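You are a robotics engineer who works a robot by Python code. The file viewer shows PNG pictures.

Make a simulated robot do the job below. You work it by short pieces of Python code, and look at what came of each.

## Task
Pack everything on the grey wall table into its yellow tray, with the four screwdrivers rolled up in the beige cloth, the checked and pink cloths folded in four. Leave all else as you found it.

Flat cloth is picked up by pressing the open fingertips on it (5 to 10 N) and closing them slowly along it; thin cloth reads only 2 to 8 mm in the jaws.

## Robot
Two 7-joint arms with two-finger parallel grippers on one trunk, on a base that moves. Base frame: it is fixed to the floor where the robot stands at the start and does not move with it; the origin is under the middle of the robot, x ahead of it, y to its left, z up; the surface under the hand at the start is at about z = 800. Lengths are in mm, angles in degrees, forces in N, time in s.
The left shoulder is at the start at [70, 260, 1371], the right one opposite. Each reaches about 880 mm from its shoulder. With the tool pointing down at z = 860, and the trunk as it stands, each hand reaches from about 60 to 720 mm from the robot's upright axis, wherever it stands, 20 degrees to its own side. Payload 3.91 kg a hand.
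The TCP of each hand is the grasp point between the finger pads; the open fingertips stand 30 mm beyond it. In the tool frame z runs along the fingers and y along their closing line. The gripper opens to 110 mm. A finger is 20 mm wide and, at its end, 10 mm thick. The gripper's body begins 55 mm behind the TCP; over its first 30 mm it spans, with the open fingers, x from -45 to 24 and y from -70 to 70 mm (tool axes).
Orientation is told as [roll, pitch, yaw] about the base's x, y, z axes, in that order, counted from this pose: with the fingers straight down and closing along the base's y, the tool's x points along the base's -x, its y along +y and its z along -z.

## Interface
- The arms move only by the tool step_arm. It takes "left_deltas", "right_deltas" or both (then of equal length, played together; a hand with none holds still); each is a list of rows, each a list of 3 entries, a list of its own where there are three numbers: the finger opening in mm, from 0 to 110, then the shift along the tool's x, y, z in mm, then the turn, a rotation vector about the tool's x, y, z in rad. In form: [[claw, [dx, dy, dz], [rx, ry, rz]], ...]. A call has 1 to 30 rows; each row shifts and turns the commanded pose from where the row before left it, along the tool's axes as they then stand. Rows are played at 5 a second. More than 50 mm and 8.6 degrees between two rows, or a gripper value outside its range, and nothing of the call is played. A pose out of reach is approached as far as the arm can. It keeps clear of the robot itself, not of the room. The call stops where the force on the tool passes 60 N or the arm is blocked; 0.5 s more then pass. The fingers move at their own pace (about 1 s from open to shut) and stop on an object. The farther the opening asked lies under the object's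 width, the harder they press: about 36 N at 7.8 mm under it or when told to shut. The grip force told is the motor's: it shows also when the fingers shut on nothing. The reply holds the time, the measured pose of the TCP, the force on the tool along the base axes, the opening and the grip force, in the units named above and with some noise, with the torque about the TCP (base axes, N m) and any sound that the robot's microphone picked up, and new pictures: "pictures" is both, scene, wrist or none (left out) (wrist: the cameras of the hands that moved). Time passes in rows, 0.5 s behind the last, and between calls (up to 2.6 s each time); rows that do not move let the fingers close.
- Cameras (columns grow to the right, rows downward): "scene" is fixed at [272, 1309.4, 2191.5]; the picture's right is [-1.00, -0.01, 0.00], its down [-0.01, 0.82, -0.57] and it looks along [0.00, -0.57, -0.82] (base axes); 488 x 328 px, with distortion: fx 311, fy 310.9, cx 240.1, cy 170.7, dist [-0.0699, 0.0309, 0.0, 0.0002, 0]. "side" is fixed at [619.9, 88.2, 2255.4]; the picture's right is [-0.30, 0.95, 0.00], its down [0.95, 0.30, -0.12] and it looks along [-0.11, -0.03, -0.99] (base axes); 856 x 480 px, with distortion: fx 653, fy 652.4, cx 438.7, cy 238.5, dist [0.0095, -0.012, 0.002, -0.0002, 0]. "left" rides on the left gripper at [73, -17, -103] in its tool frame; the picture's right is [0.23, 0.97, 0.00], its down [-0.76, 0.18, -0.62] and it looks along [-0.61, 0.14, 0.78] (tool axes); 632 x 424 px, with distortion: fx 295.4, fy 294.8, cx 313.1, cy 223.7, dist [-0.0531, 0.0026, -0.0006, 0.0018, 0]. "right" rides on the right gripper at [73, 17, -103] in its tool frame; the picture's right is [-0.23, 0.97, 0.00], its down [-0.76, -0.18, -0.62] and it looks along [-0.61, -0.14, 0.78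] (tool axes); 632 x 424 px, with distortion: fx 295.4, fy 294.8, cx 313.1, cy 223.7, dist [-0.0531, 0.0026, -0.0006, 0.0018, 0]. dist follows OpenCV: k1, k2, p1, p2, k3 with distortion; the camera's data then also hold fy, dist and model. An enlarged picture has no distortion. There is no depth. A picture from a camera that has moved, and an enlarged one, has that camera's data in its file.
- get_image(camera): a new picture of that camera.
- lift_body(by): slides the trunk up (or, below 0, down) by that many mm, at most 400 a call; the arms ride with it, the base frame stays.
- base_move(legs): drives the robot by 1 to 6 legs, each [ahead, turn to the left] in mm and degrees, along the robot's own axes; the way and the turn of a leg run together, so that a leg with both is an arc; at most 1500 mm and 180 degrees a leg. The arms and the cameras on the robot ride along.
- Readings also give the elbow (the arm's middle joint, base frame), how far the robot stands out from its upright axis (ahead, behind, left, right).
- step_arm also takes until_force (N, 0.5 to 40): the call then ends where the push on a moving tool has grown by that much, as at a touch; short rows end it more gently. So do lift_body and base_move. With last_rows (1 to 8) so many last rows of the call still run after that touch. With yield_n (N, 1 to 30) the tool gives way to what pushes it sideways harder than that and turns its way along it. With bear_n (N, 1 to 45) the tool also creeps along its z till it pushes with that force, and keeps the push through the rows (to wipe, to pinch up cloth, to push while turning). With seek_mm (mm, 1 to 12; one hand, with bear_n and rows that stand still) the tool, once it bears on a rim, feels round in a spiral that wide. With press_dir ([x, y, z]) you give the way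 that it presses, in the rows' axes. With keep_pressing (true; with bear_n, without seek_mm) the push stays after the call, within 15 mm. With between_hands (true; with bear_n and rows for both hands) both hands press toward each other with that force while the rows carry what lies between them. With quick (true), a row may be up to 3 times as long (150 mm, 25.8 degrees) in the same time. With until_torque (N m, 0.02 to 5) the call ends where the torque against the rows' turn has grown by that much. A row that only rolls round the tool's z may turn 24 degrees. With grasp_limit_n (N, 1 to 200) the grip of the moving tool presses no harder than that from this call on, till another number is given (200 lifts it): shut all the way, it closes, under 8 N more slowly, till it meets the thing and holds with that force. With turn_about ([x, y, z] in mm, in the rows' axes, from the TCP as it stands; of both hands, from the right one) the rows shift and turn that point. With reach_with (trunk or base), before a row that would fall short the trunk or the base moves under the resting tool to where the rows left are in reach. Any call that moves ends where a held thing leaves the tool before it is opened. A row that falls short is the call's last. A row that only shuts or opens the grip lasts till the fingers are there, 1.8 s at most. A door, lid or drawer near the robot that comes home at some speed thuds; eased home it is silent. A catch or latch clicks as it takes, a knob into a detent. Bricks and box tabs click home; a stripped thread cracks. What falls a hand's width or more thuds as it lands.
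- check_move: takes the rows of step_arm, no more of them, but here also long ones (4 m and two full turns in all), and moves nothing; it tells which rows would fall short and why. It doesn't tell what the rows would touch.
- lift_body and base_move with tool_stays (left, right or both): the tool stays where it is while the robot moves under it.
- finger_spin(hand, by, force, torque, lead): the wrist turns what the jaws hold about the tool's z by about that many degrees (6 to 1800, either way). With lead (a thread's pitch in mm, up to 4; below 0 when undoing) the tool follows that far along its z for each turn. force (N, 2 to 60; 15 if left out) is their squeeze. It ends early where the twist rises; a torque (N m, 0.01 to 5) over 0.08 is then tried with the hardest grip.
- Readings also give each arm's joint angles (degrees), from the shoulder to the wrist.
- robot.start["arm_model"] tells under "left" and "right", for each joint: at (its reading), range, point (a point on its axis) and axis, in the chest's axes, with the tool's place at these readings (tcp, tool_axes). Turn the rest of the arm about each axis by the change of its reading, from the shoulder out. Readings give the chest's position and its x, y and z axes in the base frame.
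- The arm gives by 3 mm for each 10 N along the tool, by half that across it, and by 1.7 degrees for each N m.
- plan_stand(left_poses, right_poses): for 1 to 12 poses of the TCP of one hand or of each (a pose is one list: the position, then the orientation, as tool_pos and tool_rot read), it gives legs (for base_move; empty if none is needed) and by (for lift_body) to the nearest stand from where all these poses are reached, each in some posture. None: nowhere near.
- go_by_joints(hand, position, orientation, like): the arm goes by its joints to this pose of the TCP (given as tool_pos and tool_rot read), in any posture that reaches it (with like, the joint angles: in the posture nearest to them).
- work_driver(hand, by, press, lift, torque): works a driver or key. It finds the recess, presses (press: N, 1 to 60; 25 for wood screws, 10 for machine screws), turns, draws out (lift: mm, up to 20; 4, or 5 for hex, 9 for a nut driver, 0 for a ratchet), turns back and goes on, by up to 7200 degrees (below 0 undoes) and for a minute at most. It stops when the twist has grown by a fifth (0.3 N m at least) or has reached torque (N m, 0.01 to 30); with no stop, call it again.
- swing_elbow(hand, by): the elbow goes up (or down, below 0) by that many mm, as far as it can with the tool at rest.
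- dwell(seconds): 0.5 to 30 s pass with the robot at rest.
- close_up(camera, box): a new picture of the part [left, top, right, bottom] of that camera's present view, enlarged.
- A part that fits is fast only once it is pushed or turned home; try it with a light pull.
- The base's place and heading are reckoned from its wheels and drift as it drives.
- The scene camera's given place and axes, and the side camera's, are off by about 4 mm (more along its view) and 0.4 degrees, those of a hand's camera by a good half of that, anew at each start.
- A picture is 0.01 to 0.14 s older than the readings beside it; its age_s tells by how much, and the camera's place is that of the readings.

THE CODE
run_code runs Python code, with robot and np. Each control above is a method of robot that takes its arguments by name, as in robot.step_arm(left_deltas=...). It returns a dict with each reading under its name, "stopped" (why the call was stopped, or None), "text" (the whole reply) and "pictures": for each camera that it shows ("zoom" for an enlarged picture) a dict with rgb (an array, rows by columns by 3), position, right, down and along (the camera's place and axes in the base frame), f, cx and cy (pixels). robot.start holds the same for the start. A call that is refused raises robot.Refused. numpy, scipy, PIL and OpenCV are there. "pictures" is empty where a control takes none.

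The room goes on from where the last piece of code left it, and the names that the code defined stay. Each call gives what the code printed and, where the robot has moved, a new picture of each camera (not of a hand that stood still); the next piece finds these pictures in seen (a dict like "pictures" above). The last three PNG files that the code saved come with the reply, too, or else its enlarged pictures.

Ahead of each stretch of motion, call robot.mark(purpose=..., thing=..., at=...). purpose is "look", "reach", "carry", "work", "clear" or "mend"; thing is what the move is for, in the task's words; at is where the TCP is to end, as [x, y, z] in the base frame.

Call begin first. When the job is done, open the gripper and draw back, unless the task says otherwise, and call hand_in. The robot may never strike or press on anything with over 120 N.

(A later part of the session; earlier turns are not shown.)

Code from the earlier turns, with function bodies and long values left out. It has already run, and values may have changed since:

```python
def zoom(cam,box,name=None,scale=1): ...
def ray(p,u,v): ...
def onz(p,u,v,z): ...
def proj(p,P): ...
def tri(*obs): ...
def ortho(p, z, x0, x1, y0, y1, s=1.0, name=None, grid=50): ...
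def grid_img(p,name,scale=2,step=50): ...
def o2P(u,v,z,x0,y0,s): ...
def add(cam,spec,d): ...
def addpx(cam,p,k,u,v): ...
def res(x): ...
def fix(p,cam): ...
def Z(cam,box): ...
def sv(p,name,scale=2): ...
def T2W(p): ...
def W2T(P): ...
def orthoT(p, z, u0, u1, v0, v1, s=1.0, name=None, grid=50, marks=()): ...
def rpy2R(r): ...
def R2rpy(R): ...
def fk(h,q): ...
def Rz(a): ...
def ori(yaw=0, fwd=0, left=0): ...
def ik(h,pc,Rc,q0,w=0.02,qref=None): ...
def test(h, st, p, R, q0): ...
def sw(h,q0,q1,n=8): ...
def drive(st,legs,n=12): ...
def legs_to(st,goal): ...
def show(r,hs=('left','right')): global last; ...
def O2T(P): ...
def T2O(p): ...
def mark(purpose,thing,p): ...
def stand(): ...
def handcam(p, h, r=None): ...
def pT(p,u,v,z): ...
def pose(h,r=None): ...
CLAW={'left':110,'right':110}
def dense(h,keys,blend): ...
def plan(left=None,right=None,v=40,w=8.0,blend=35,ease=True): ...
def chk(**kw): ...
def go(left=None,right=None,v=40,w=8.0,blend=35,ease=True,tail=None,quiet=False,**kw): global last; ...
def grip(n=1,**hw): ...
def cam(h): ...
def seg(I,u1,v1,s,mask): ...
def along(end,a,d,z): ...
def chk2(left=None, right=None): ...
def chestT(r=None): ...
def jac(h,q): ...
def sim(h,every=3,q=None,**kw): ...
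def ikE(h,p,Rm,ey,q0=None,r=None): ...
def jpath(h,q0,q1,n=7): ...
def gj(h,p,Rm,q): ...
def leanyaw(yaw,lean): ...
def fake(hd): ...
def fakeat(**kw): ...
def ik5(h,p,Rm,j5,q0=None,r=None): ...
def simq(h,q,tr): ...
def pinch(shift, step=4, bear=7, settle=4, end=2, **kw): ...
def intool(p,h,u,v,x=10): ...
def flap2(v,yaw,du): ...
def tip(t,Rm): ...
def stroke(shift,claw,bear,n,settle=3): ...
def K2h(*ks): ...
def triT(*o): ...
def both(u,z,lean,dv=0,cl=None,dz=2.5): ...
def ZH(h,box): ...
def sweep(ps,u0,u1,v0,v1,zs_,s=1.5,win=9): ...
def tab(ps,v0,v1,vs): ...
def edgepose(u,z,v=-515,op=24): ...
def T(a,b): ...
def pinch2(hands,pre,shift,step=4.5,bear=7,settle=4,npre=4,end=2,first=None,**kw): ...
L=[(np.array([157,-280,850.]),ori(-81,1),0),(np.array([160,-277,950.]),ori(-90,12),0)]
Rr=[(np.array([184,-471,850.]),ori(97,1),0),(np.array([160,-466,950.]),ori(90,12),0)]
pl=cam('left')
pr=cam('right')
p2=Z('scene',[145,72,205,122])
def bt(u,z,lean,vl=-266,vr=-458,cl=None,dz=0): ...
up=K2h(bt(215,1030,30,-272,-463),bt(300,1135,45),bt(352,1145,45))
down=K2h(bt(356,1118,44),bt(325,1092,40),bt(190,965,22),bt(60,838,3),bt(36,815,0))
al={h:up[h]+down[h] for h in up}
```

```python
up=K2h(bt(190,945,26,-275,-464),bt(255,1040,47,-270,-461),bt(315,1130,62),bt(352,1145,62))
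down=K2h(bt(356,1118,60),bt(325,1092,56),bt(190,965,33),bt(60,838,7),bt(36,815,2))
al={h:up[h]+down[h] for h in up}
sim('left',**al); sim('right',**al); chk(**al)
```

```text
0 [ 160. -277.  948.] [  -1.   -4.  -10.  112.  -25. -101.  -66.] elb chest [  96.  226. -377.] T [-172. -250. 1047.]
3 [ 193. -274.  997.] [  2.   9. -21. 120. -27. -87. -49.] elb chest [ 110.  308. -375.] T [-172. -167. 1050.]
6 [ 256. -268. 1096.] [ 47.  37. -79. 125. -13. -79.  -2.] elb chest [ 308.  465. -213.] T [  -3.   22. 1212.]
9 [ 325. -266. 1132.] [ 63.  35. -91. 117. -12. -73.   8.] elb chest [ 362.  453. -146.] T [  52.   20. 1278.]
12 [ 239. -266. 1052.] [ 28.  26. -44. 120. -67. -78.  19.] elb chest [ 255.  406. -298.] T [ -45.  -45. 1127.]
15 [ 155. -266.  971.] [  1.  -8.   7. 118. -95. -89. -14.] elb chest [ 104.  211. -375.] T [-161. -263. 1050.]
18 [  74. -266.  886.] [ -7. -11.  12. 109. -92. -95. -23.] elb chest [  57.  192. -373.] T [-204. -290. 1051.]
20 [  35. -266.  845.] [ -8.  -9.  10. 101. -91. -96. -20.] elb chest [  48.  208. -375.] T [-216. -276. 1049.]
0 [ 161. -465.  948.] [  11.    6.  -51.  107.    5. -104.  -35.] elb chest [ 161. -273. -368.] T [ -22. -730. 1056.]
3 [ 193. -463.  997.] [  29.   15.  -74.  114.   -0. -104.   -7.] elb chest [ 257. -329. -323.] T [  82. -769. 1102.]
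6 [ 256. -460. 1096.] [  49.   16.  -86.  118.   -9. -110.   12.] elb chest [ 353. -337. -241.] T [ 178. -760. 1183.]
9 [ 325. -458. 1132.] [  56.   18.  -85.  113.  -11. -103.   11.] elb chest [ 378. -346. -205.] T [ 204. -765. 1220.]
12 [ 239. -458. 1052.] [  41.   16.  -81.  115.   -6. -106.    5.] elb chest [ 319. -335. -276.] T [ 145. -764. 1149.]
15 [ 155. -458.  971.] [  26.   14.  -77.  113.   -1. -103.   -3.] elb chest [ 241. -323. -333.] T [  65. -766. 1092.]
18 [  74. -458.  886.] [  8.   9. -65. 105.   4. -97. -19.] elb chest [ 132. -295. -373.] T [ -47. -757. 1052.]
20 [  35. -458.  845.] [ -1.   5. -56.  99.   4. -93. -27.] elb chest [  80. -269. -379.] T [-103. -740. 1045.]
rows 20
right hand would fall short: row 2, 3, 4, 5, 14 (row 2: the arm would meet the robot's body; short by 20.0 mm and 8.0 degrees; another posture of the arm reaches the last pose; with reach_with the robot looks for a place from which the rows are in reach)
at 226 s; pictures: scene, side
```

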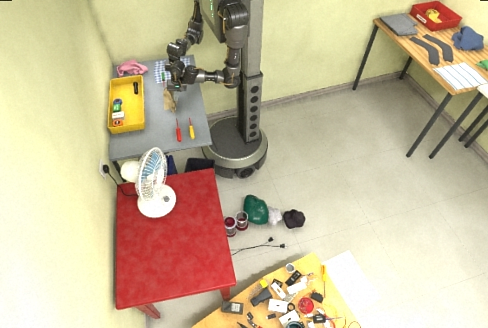

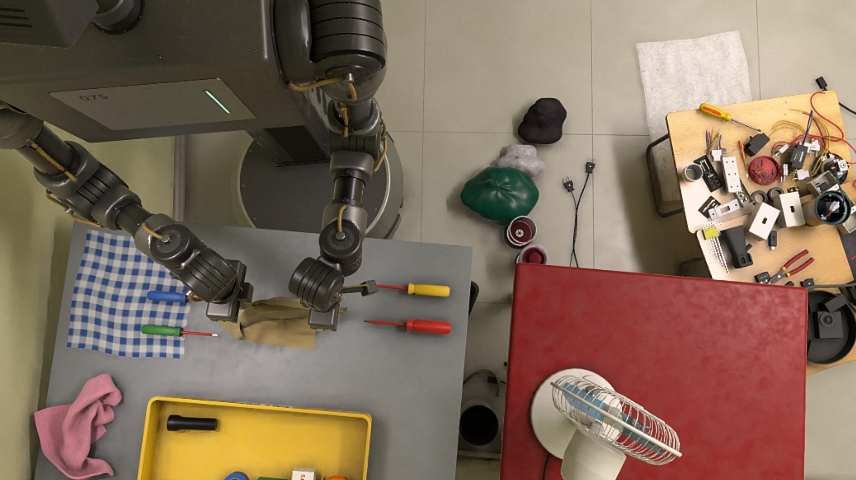

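```python
def bt(u,z,lean,vl=-266,vr=-458,cl=None,dz=0,sr=0,sl=0,leanr=None):
    Rl,Rq=ori(-90,lean,sl),ori(90,lean if leanr is None else leanr,sr)
    return dict(left=(tip([u,vl,z],Rl)[0],Rl,cl),right=(tip([u,vr,z+dz],Rq)[0],Rq,cl))
up=K2h(bt(185,935,17,-275,-464,sr=9),bt(250,1040,31,-270,-461,sr=20),bt(315,1132,42,sr=25),bt(352,1145,42,sr=25))
down=K2h(bt(356,1118,40,sr=24),bt(325,1092,37,sr=23),bt(190,965,22,sr=15),bt(60,838,4,sr=4),bt(36,815,1,sr=1))
al={h:up[h]+down[h] for h in up}
sim('left',**al); sim('right',**al); chk(**al)
```

```text
0 [ 160. -277.  948.] [  -1.   -4.  -10.  112.  -25. -101.  -66.] elb chest [  96.  226. -377.] T [-172. -250. 1047.]
3 [ 203. -273. 1010.] [  3.  -5. -10. 118. -26. -99. -66.] elb chest [ 122.  223. -374.] T [-146. -248. 1050.]
6 [ 265. -268. 1110.] [  13.   -7.   -8.  122.  -25. -100.  -68.] elb chest [ 184.  207. -358.] T [ -82. -253. 1066.]
9 [ 328. -266. 1135.] [ 22.  -7.  -9. 112. -25. -96. -66.] elb chest [ 240.  212. -336.] T [ -27. -239. 1089.]
12 [ 242. -266. 1054.] [  9.  -6.  -8. 118. -26. -99. -68.] elb chest [ 156.  215. -367.] T [-110. -250. 1058.]
15 [ 158. -266.  971.] [ -3.  -4.  -9. 118. -26. -98. -67.] elb chest [  79.  232. -378.] T [-190. -247. 1046.]
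18 [  75. -266.  886.] [-12.  -0. -10. 112. -27. -95. -64.] elb chest [  23.  254. -377.] T [-248. -235. 1048.]
20 [  35. -266.  845.] [-15.   2. -11. 108. -26. -92. -62.] elb chest [   4.  268. -374.] T [-270. -225. 1051.]
0 [ 161. -465.  948.] [  11.    6.  -51.  107.    5. -104.  -35.] elb chest [ 161. -273. -368.] T [ -22. -730. 1056.]
3 [ 203. -470. 1009.] [  8.   8. -43. 119.   6. -94. -42.] elb chest [ 146. -289. -371.] T [ -34. -748. 1054.]
6 [ 266. -470. 1108.] [ 13.   5. -35. 125.   8. -91. -49.] elb chest [ 178. -274. -363.] T [  -5. -728. 1061.]
9 [ 329. -469. 1132.] [ 16.  -5. -24. 118.  10. -89. -66.] elb chest [ 200. -217. -354.] T [   7. -669. 1071.]
12 [ 242. -467. 1052.] [ 10.   5. -38. 120.  11. -91. -50.] elb chest [ 158. -275. -369.] T [ -24. -732. 1056.]
15 [ 158. -465.  970.] [  5.   9. -49. 117.  10. -92. -39.] elb chest [ 126. -299. -373.] T [ -52. -762. 1051.]
18 [  75. -461.  886.] [ -0.   7. -54. 106.  10. -93. -36.] elb chest [  87. -281. -379.] T [ -94. -751. 1046.]
20 [  35. -459.  845.] [ -2.   5. -56.  99.  11. -93. -35.] elb chest [  74. -265. -380.] T [-109. -738. 1045.]
rows 20
every row is in reach
at 226 s; pictures: scene, side
```

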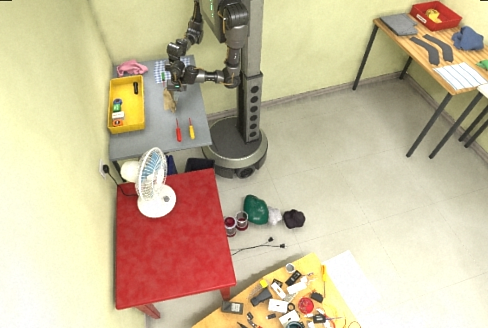

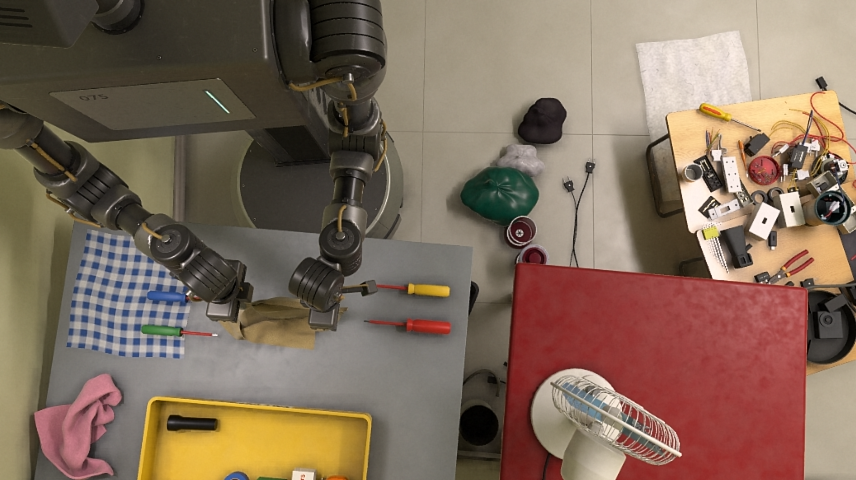

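```python
mark('mend','beige cloth',[332,-266,1167])
go(**up,v=32)
pl=cam('left');pr=cam('right')
p2=Z('scene',[120,45,200,125]); sv(p2,'c.png',2.2)
p=Z('side',[150,230,400,420]); sv(p,'b.png',1.4)
```

```text
t 228.9 stopped None base [344.2, -415.8, 22.2] chestz 1424.5
  left T [ 332.5 -266.6 1167.5] rot [42.0, 0.1, -77.7] F [-0.6, -1.6, 0.1] w 2.0 g 36.2 elb [ -14. -248. 1096.] q [ 24.  -8.  -8. 114. -24. -98. -69.]
  right T [ 333.5 -470.6 1163.6] rot [-44.5, -22.9, 112.2] F [-0.1, 1.0, -0.5] w 2.4 g 36.0 elb [  20. -665. 1076.] q [ 18.  -5. -23. 120.  12. -90. -67.]
  > left joints allow a turn about the tool's z of: [30.0, -280.0]
  > right joints allow a turn about the tool's z of: [260.0, -50.0]
  rows 11 err {'left': array([ 0.6, -0.6,  0.2]), 'right': array([ 1. , -1.1, -1.1])}
at 230 s; pictures: scene, right, left, side, c.png, b.png
```

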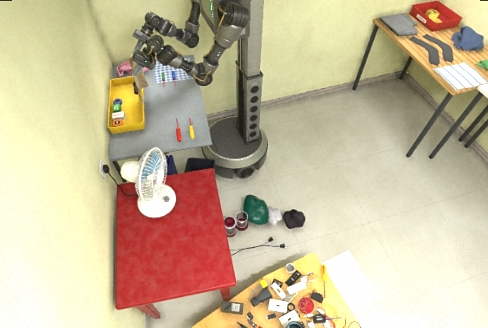

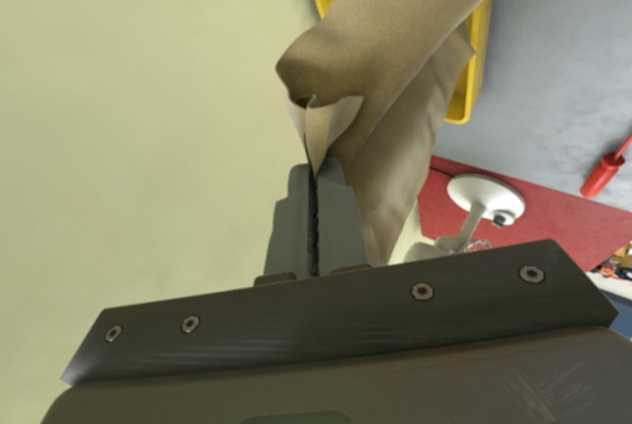

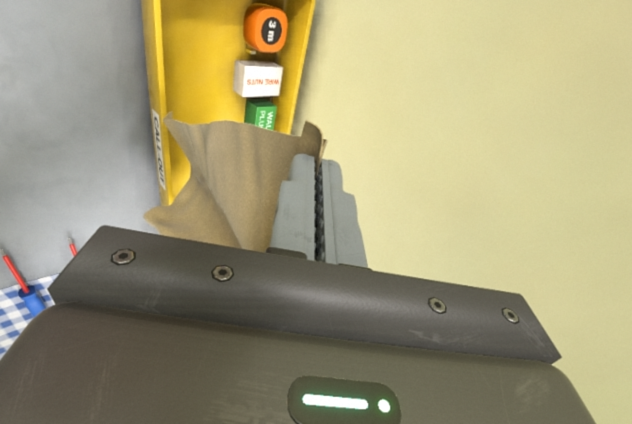

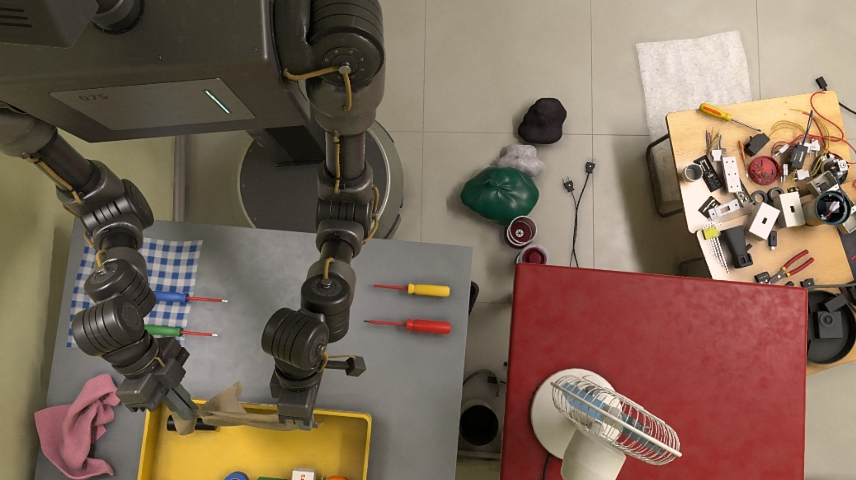

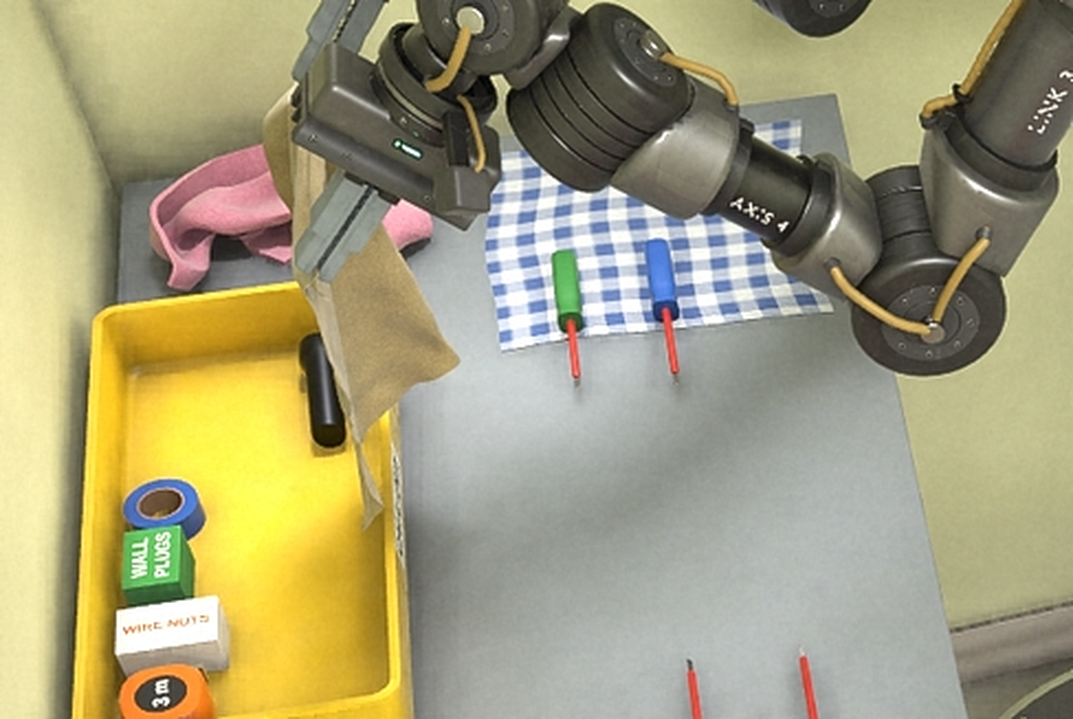

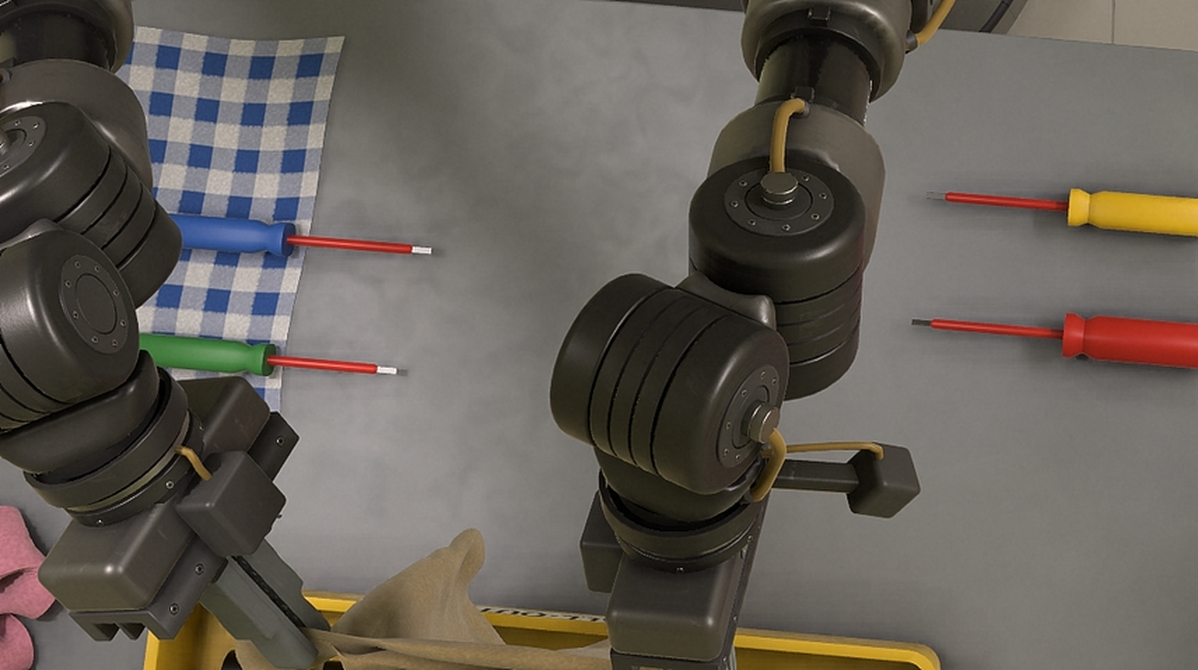

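```python
print('BL',triT((p2,365/2.2,528/2.2),(pl,168,115)))
print('BR',triT((p2,460/2.2,362/2.2),(pl,145,215)),triT((p2,460/2.2,362/2.2),(p,475/1.4,532/1.4)),triT((pl,145,215),(p,475/1.4,532/1.4)))
sv(ZH('left',[120,80,360,260]),'a.png',1.8); sv(ZH('right',[240,0,500,260]),'b.png',1.8)
sv(Z('side',[150,360,330,450]),'c.png',1.5)
```

```text
BL (array([ 389.2, -352.6,  860.5]), [4.1, 4.1])
BR (array([ 315. , -435.4,  932.1]), [8.8, 8.8]) (array([ 314.7, -448.6,  918.6]), [6.1, 6.1]) (array([ 323.2, -446.7,  923. ]), [3.0, 3.0])
at 233 s; pictures: a.png, b.png, c.png
```

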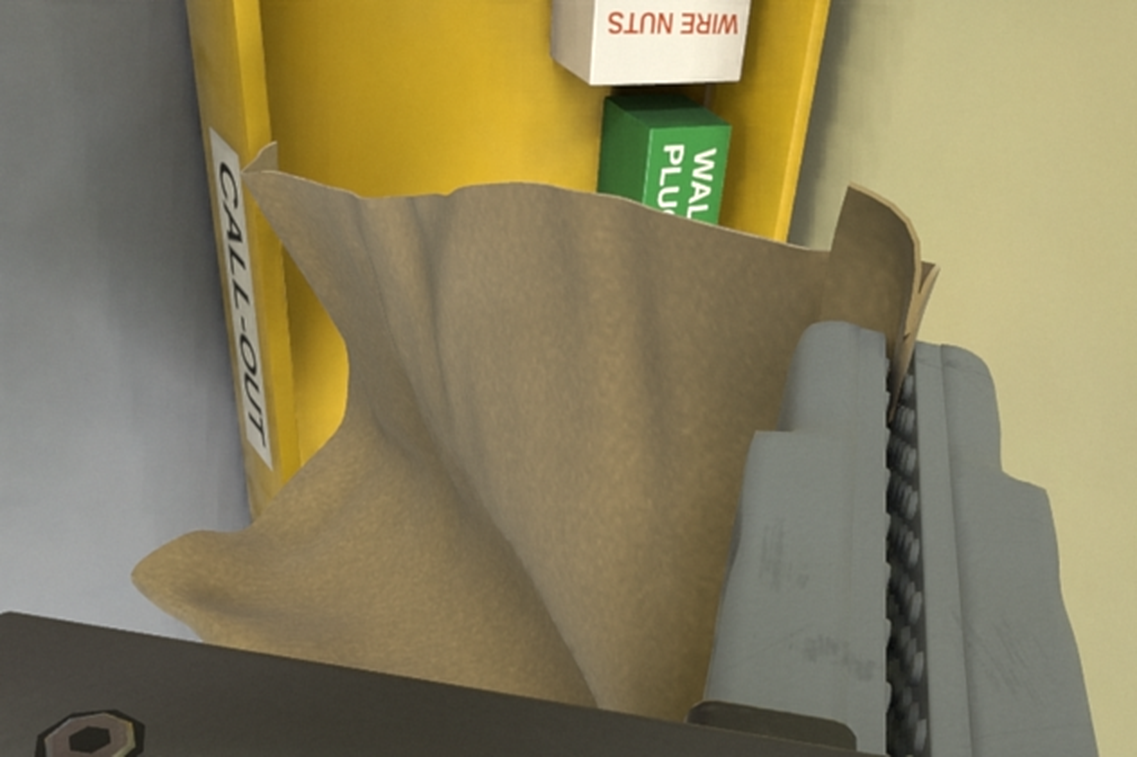

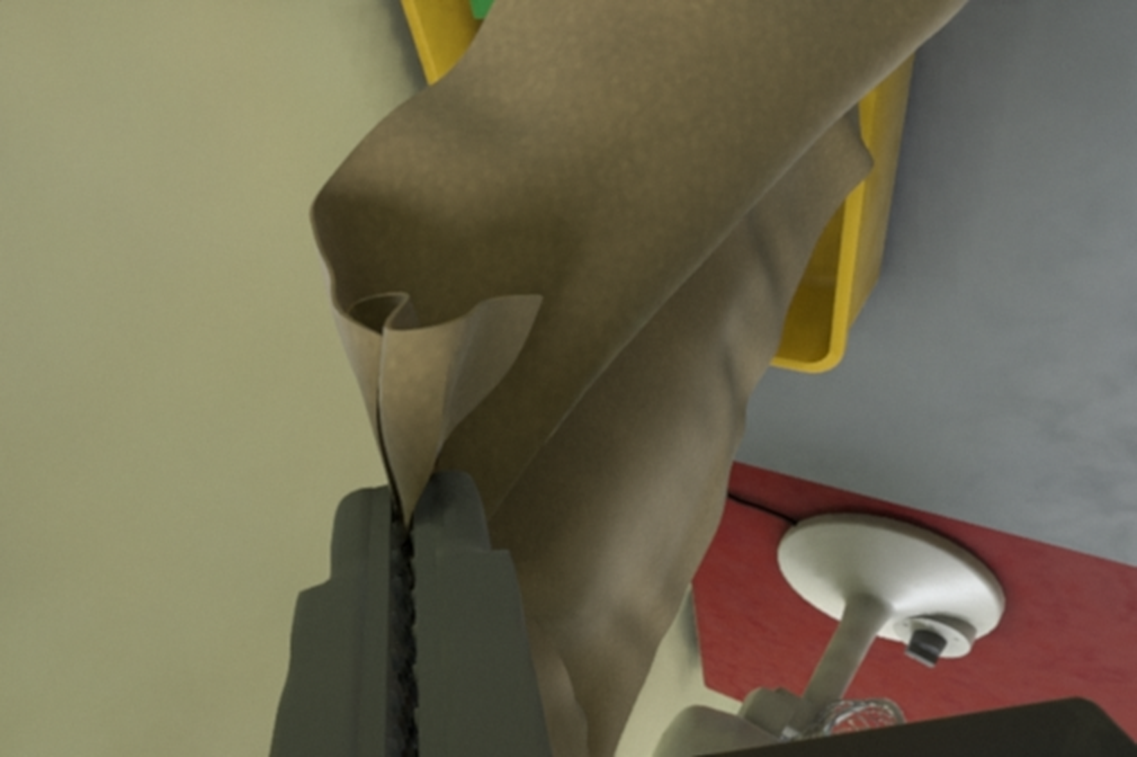

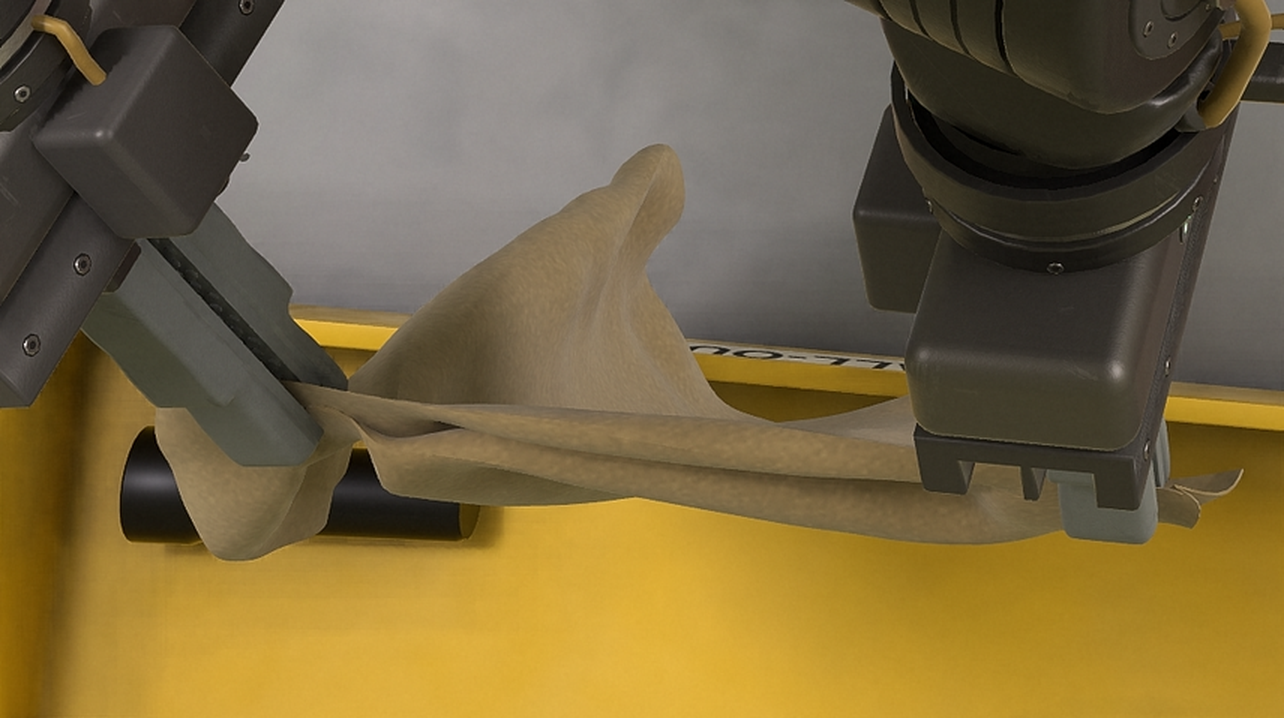

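```python
k=K2h(bt(335,1150,42,-266,-449,dz=-55,sr=22,leanr=37))
chk(**k); go(**k,v=14)
pl=cam('left');pr=cam('right')
p2=Z('scene',[120,55,180,115]); sv(p2,'c.png',2.2)
p=Z('side',[150,350,330,450]); sv(p,'b.png',1.4)
sv(ZH('left',[100,60,360,260]),'a.png',1.8)
```

```text
rows 3
every row is in reach
t 237.4 stopped None base [344.2, -415.8, 22.2] chestz 1424.5
  left T [ 314.3 -265.8 1171.8] rot [41.9, 0.1, -77.2] F [-0.5, -0.6, -0.1] w 2.0 g 35.9 elb [ -23. -253. 1092.] q [  22.   -9.   -7.  118.  -24. -101.  -69.]
  right T [ 317.  -459.8 1117.1] rot [-38.9, -20.5, 110.0] F [-0.3, 0.2, -0.4] w 2.4 g 35.3 elb [  15. -686. 1071.] q [ 17.  -1. -29. 117.  11. -90. -60.]
  > left joints allow a turn about the tool's z of: [10.0, -260.0]
  > right joints allow a turn about the tool's z of: [260.0, -100.0]
  rows 5 err {'left': array([-0.6,  0.2, -0.5]), 'right': array([-0.4, -0.4,  0.2])}
at 238 s; pictures: scene, right, left, side, c.png, b.png, a.png
```

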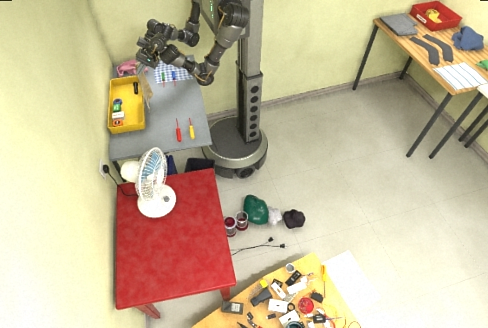

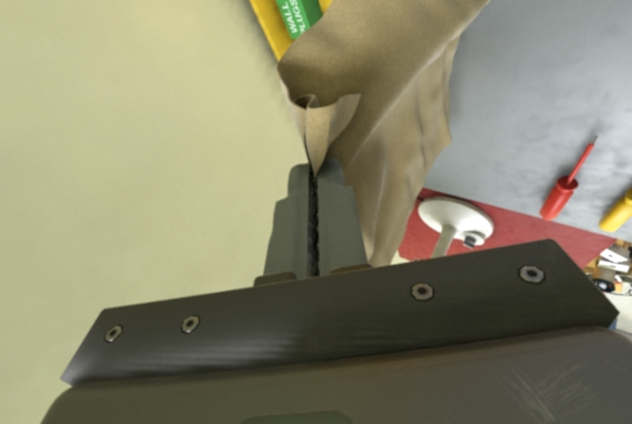

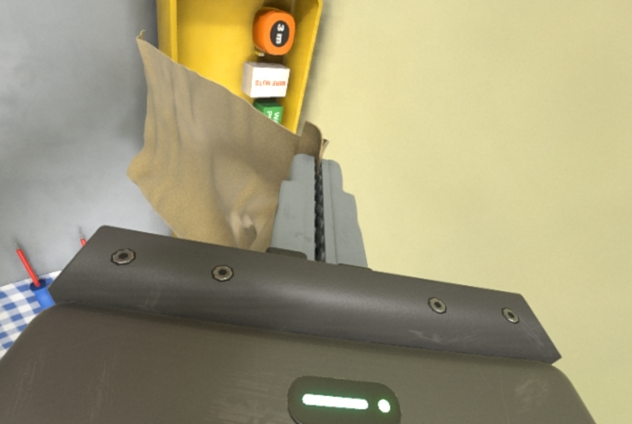

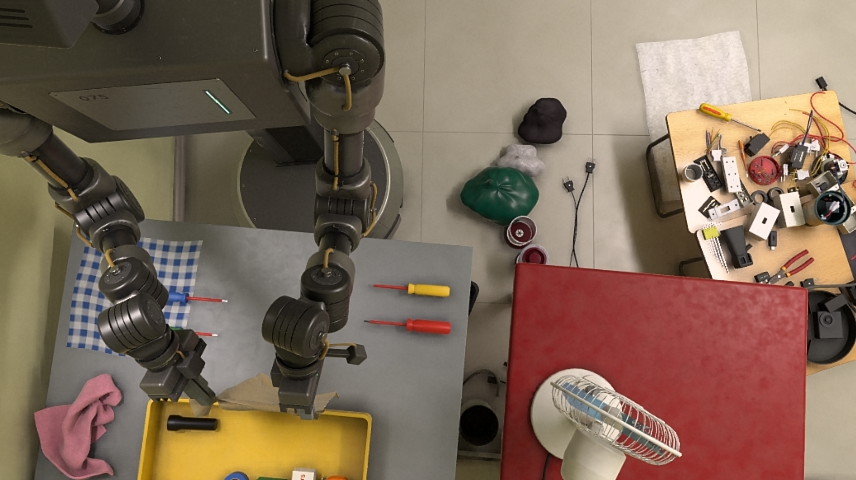

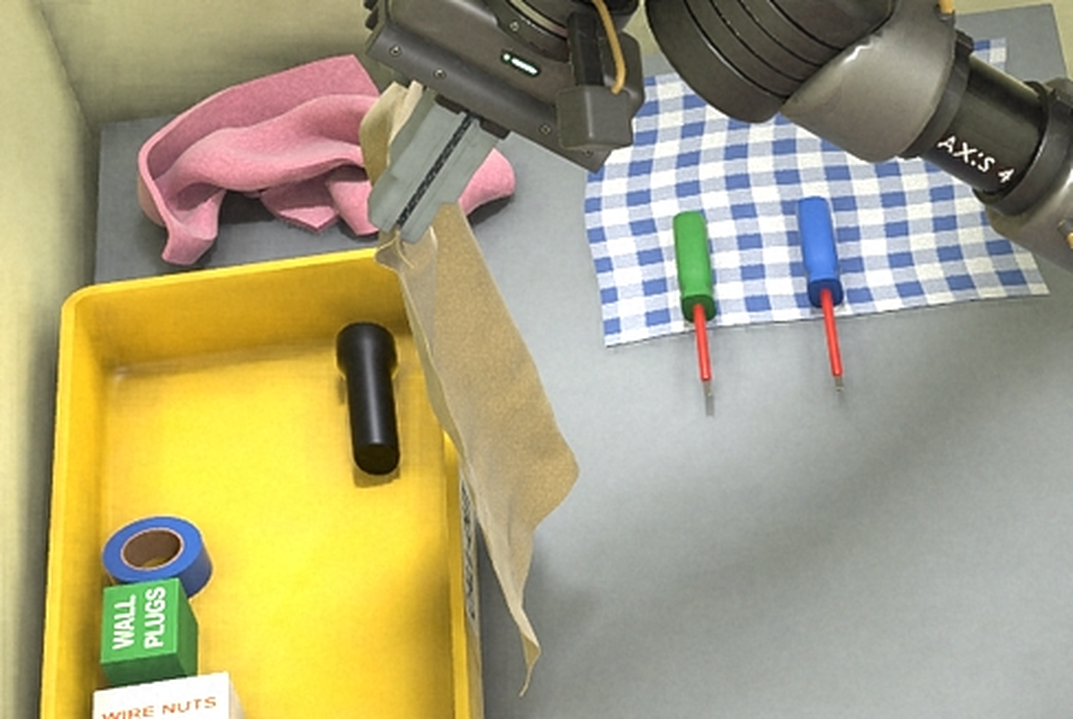

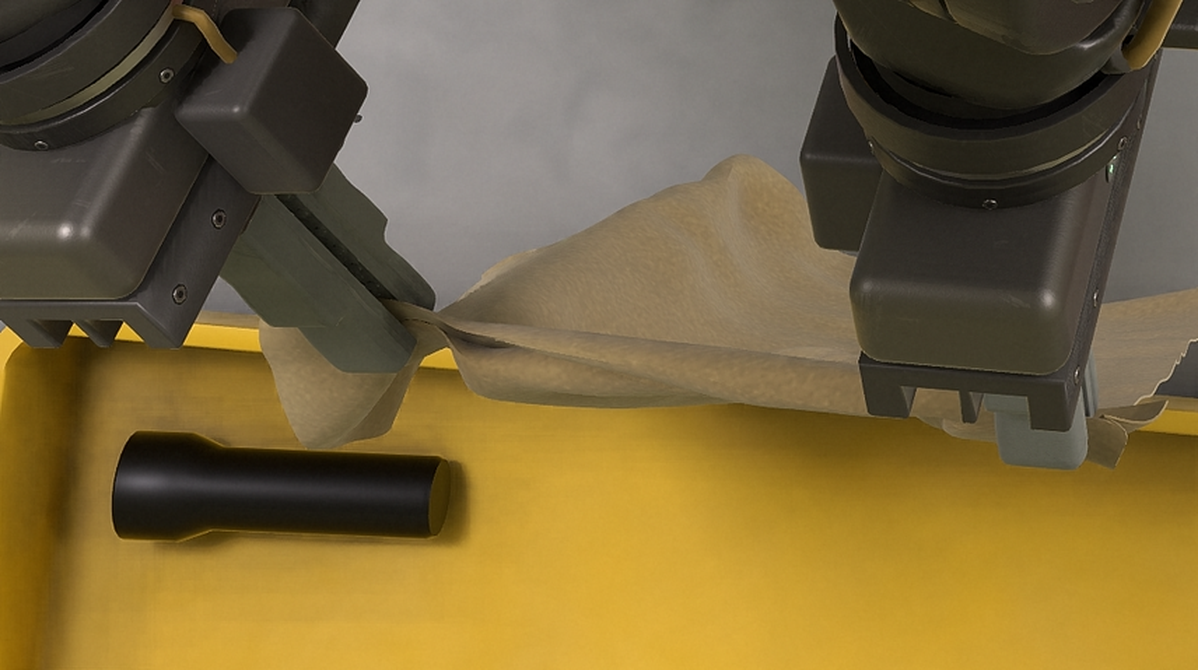

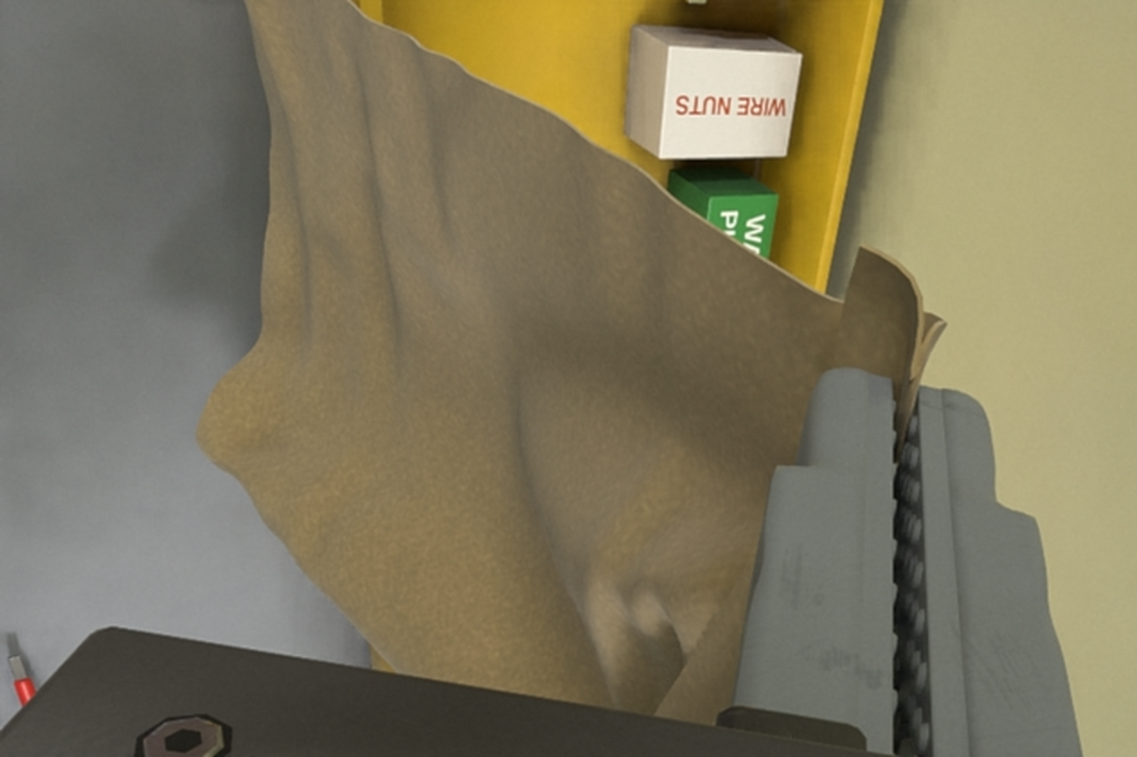

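```python
def bs(uL,zL,uR,zR,lL,lR,sr,vl=-266,vr=-449,cl=None):
    Rl,Rq=ori(-90,lL),ori(90,lR,sr)
    return dict(left=(tip([uL,vl,zL],Rl)[0],Rl,cl),right=(tip([uR,vr,zR],Rq)[0],Rq,cl))
down=K2h(bs(342,1112,342,1057,38,31,14),bs(312,1085,312,1032,35,27,12),bs(185,962,185,908,21,12,6),bs(92,872,100,826,9,3,1,vr=-451),bs(36,812,92,811,1,0,0,vr=-450))
sim('left',**down); sim('right',**down); chk(**down)
```

```text
0 [ 314. -266. 1172.] [  23.   -9.   -7.  118.  -24. -101.  -69.] elb chest [ 242.  198. -333.] T [ -23. -253. 1092.]
3 [ 287. -266. 1102.] [ 16.  -7.  -8. 116. -25. -99. -69.] elb chest [ 204.  207. -351.] T [ -62. -250. 1073.]
6 [ 206. -266. 1021.] [   4.   -6.   -8.  119.  -25. -100.  -69.] elb chest [ 123.  218. -373.] T [-143. -253. 1051.]
9 [ 125. -266.  940.] [ -7.  -2.  -9. 117. -26. -97. -66.] elb chest [  53.  240. -379.] T [-216. -244. 1046.]
12 [  47. -266.  855.] [-14.   2. -11. 109. -26. -92. -63.] elb chest [   8.  266. -375.] T [-265. -226. 1050.]
13 [  35. -266.  842.] [-15.   2. -11. 107. -26. -91. -62.] elb chest [   4.  270. -374.] T [-269. -223. 1051.]
0 [ 317. -460. 1117.] [ 17.  -1. -29. 117.  11. -90. -60.] elb chest [ 204. -235. -354.] T [  14. -686. 1070.]
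3 [ 291. -455. 1050.] [ 19.   2. -38. 109.  11. -97. -52.] elb chest [ 216. -253. -350.] T [  29. -702. 1074.]
6 [ 210. -453.  969.] [ 11.   3. -44. 107.  12. -97. -47.] elb chest [ 167. -257. -367.] T [ -19. -714. 1057.]
9 [ 133. -452.  891.] [  5.   2. -49. 100.  12. -95. -44.] elb chest [ 123. -253. -376.] T [ -63. -717. 1049.]
12 [  93. -450.  844.] [  2.  -0. -48.  92.  12. -93. -44.] elb chest [ 101. -235. -378.] T [ -88. -704. 1047.]
13 [  92. -450.  841.] [  1.  -1. -47.  91.  12. -93. -45.] elb chest [ 100. -233. -377.] T [ -89. -701. 1047.]
rows 13
every row is in reach
at 238 s; pictures: scene, side
```

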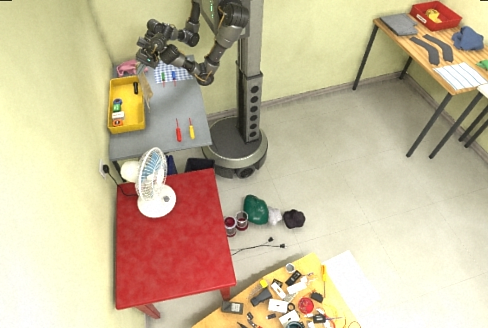

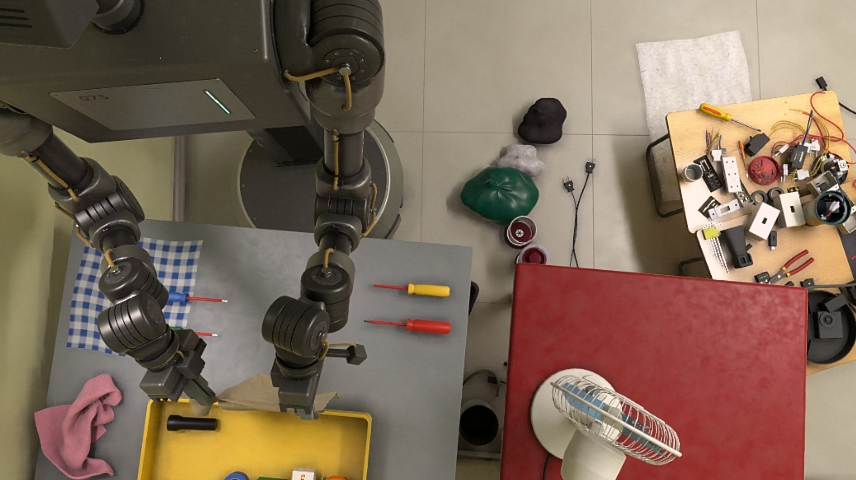

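```python
mark('mend','beige cloth',[35,-266,842])
go(**{h:down[h][:3] for h in down},v=[14,20,26])
p2=Z('scene',[130,65,200,125]); sv(p2,'c.png',2.2)
p=Z('side',[170,270,390,420]); sv(p,'b.png',1.4)
```

```text
t 241.3 stopped None base [344.2, -415.8, 22.2] chestz 1424.5
  left T [ 175.3 -267.2  989.9] rot [21.3, -0.4, -77.1] F [0.1, 0.2, 0.2] w 2.0 g 35.9 elb [-174. -250. 1047.] q [ -1.  -4.  -8. 119. -25. -98. -68.]
  right T [ 177.9 -451.6  937.3] rot [-11.5, -5.8, 103.1] F [0.2, -0.2, -0.2] w 2.4 g 35.8 elb [ -41. -713. 1053.] q [  8.   2. -45. 104.  10. -97. -45.]
  > left joints allow a turn about the tool's z of: [50.0, -260.0]
  > right joints allow a turn about the tool's z of: [250.0, -160.0]
  rows 12 err {'left': array([ 1.1, -1.2, -0.1]), 'right': array([-0.9,  0.5,  0.1])}
at 241 s; pictures: scene, right, left, side, c.png, b.png
```

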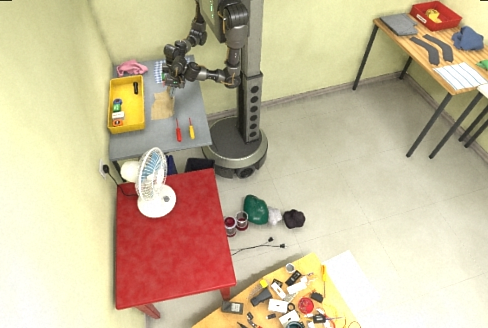

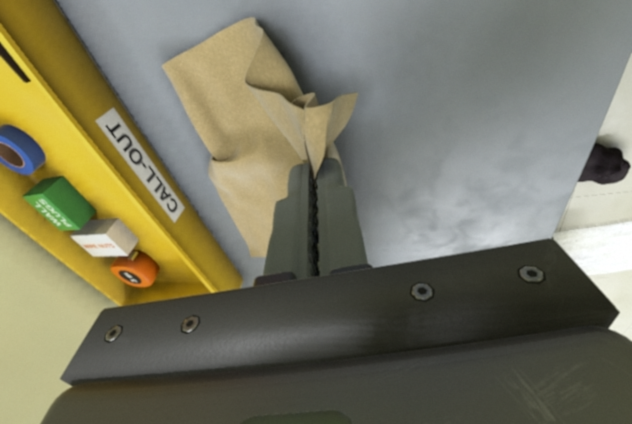

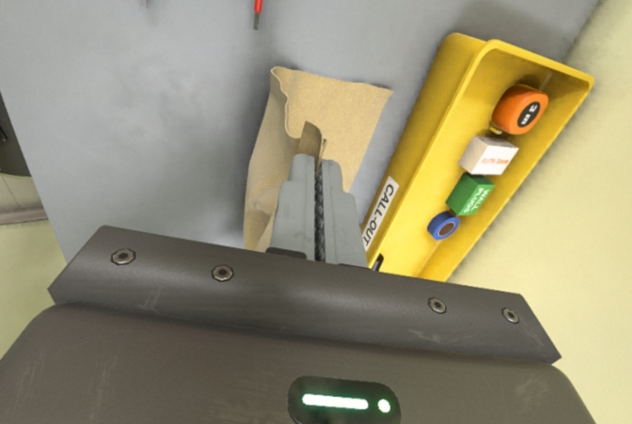

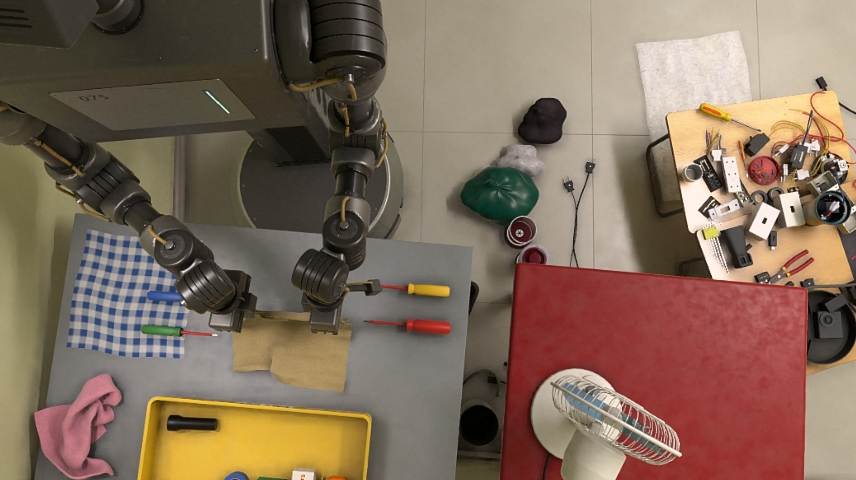

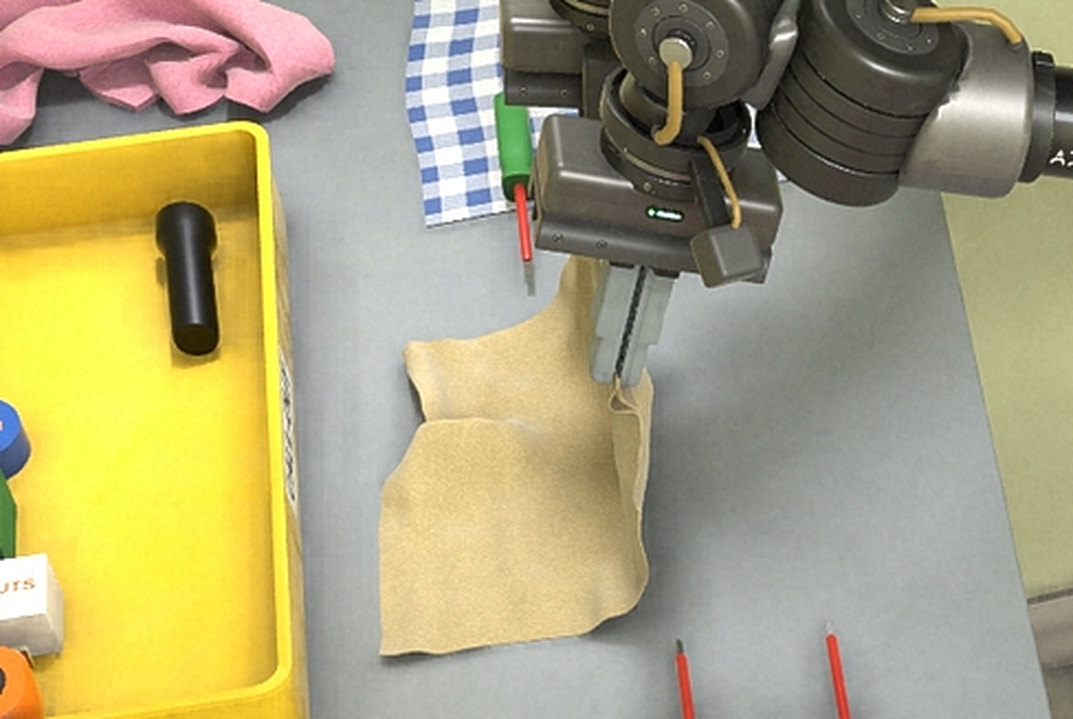

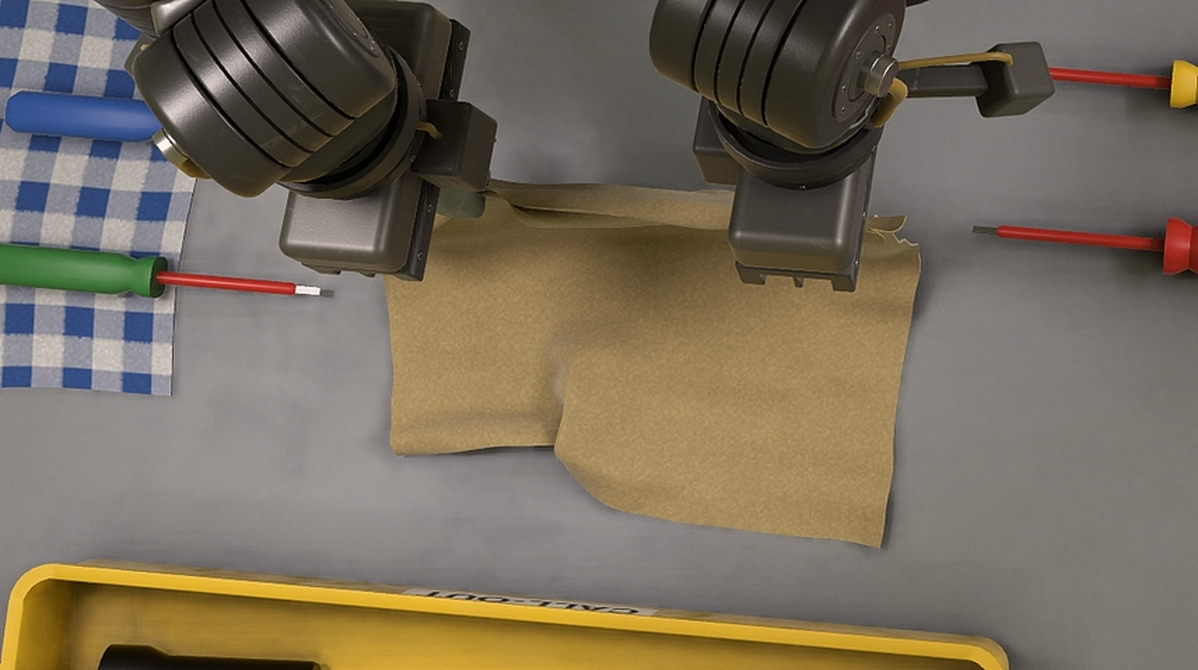

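```python
re=K2h(bs(290,1085,290,1030,35,27,13),bs(355,1185,355,1130,46,40,22),bs(410,1185,410,1130,47,41,22),bs(410,1150,410,1095,44,37,17),bs(360,1130,360,1075,40,33,15),bs(330,1045,330,990,29,22,9),bs(185,940,185,886,18,10,5))
sim('left',**re); sim('right',**re); chk(**re)
```

```text
0 [ 175. -267.  990.] [ -1.  -4.  -9. 119. -25. -98. -68.] elb chest [  93.  227. -377.] T [-174. -250. 1047.]
3 [ 236. -266. 1065.] [   8.   -7.   -8.  120.  -24. -101.  -70.] elb chest [ 154.  210. -367.] T [-111. -256. 1058.]
6 [ 303. -266. 1157.] [  20.   -9.   -7.  119.  -24. -101.  -70.] elb chest [ 228.  198. -339.] T [ -36. -255. 1085.]
9 [ 388. -266. 1192.] [ 32.  -6. -10. 105. -24. -92. -64.] elb chest [ 295.  218. -302.] T [  26. -224. 1122.]
12 [ 326. -266. 1105.] [ 22.  -7.  -8. 108. -25. -98. -67.] elb chest [ 238.  208. -336.] T [ -28. -243. 1088.]
15 [ 251. -266. 1024.] [ 10.  -6.  -8. 111. -26. -99. -68.] elb chest [ 168.  215. -364.] T [ -99. -249. 1061.]
18 [ 176. -266.  969.] [ -0.  -4.  -8. 115. -26. -98. -67.] elb chest [  98.  229. -377.] T [-170. -247. 1047.]
0 [ 178. -452.  937.] [  8.   2. -45. 104.  10. -97. -45.] elb chest [ 145. -252. -372.] T [ -41. -713. 1053.]
3 [ 240. -454. 1012.] [ 14.   3. -42. 111.  10. -98. -47.] elb chest [ 184. -260. -362.] T [-1.000e+00 -7.140e+02  1.062e+03]
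6 [ 306. -457. 1103.] [ 19.   2. -35. 115.   9. -95. -53.] elb chest [ 220. -253. -349.] T [  33. -701. 1076.]
9 [ 391. -458. 1138.] [ 25.  -6. -22. 106.   9. -87. -66.] elb chest [ 253. -211. -329.] T [  58. -654. 1095.]
12 [ 329. -455. 1051.] [ 21.  -1. -33. 103.  12. -94. -58.] elb chest [ 232. -236. -342.] T [  42. -682. 1082.]
15 [ 254. -453.  970.] [ 14.  -0. -39. 100.  13. -96. -54.] elb chest [ 187. -240. -361.] T [  -2. -693. 1064.]
18 [ 180. -452.  915.] [  8.   1. -44. 100.  14. -95. -49.] elb chest [ 144. -246. -372.] T [ -44. -707. 1052.]
rows 18
every row is in reach
at 241 s; pictures: scene, side
```

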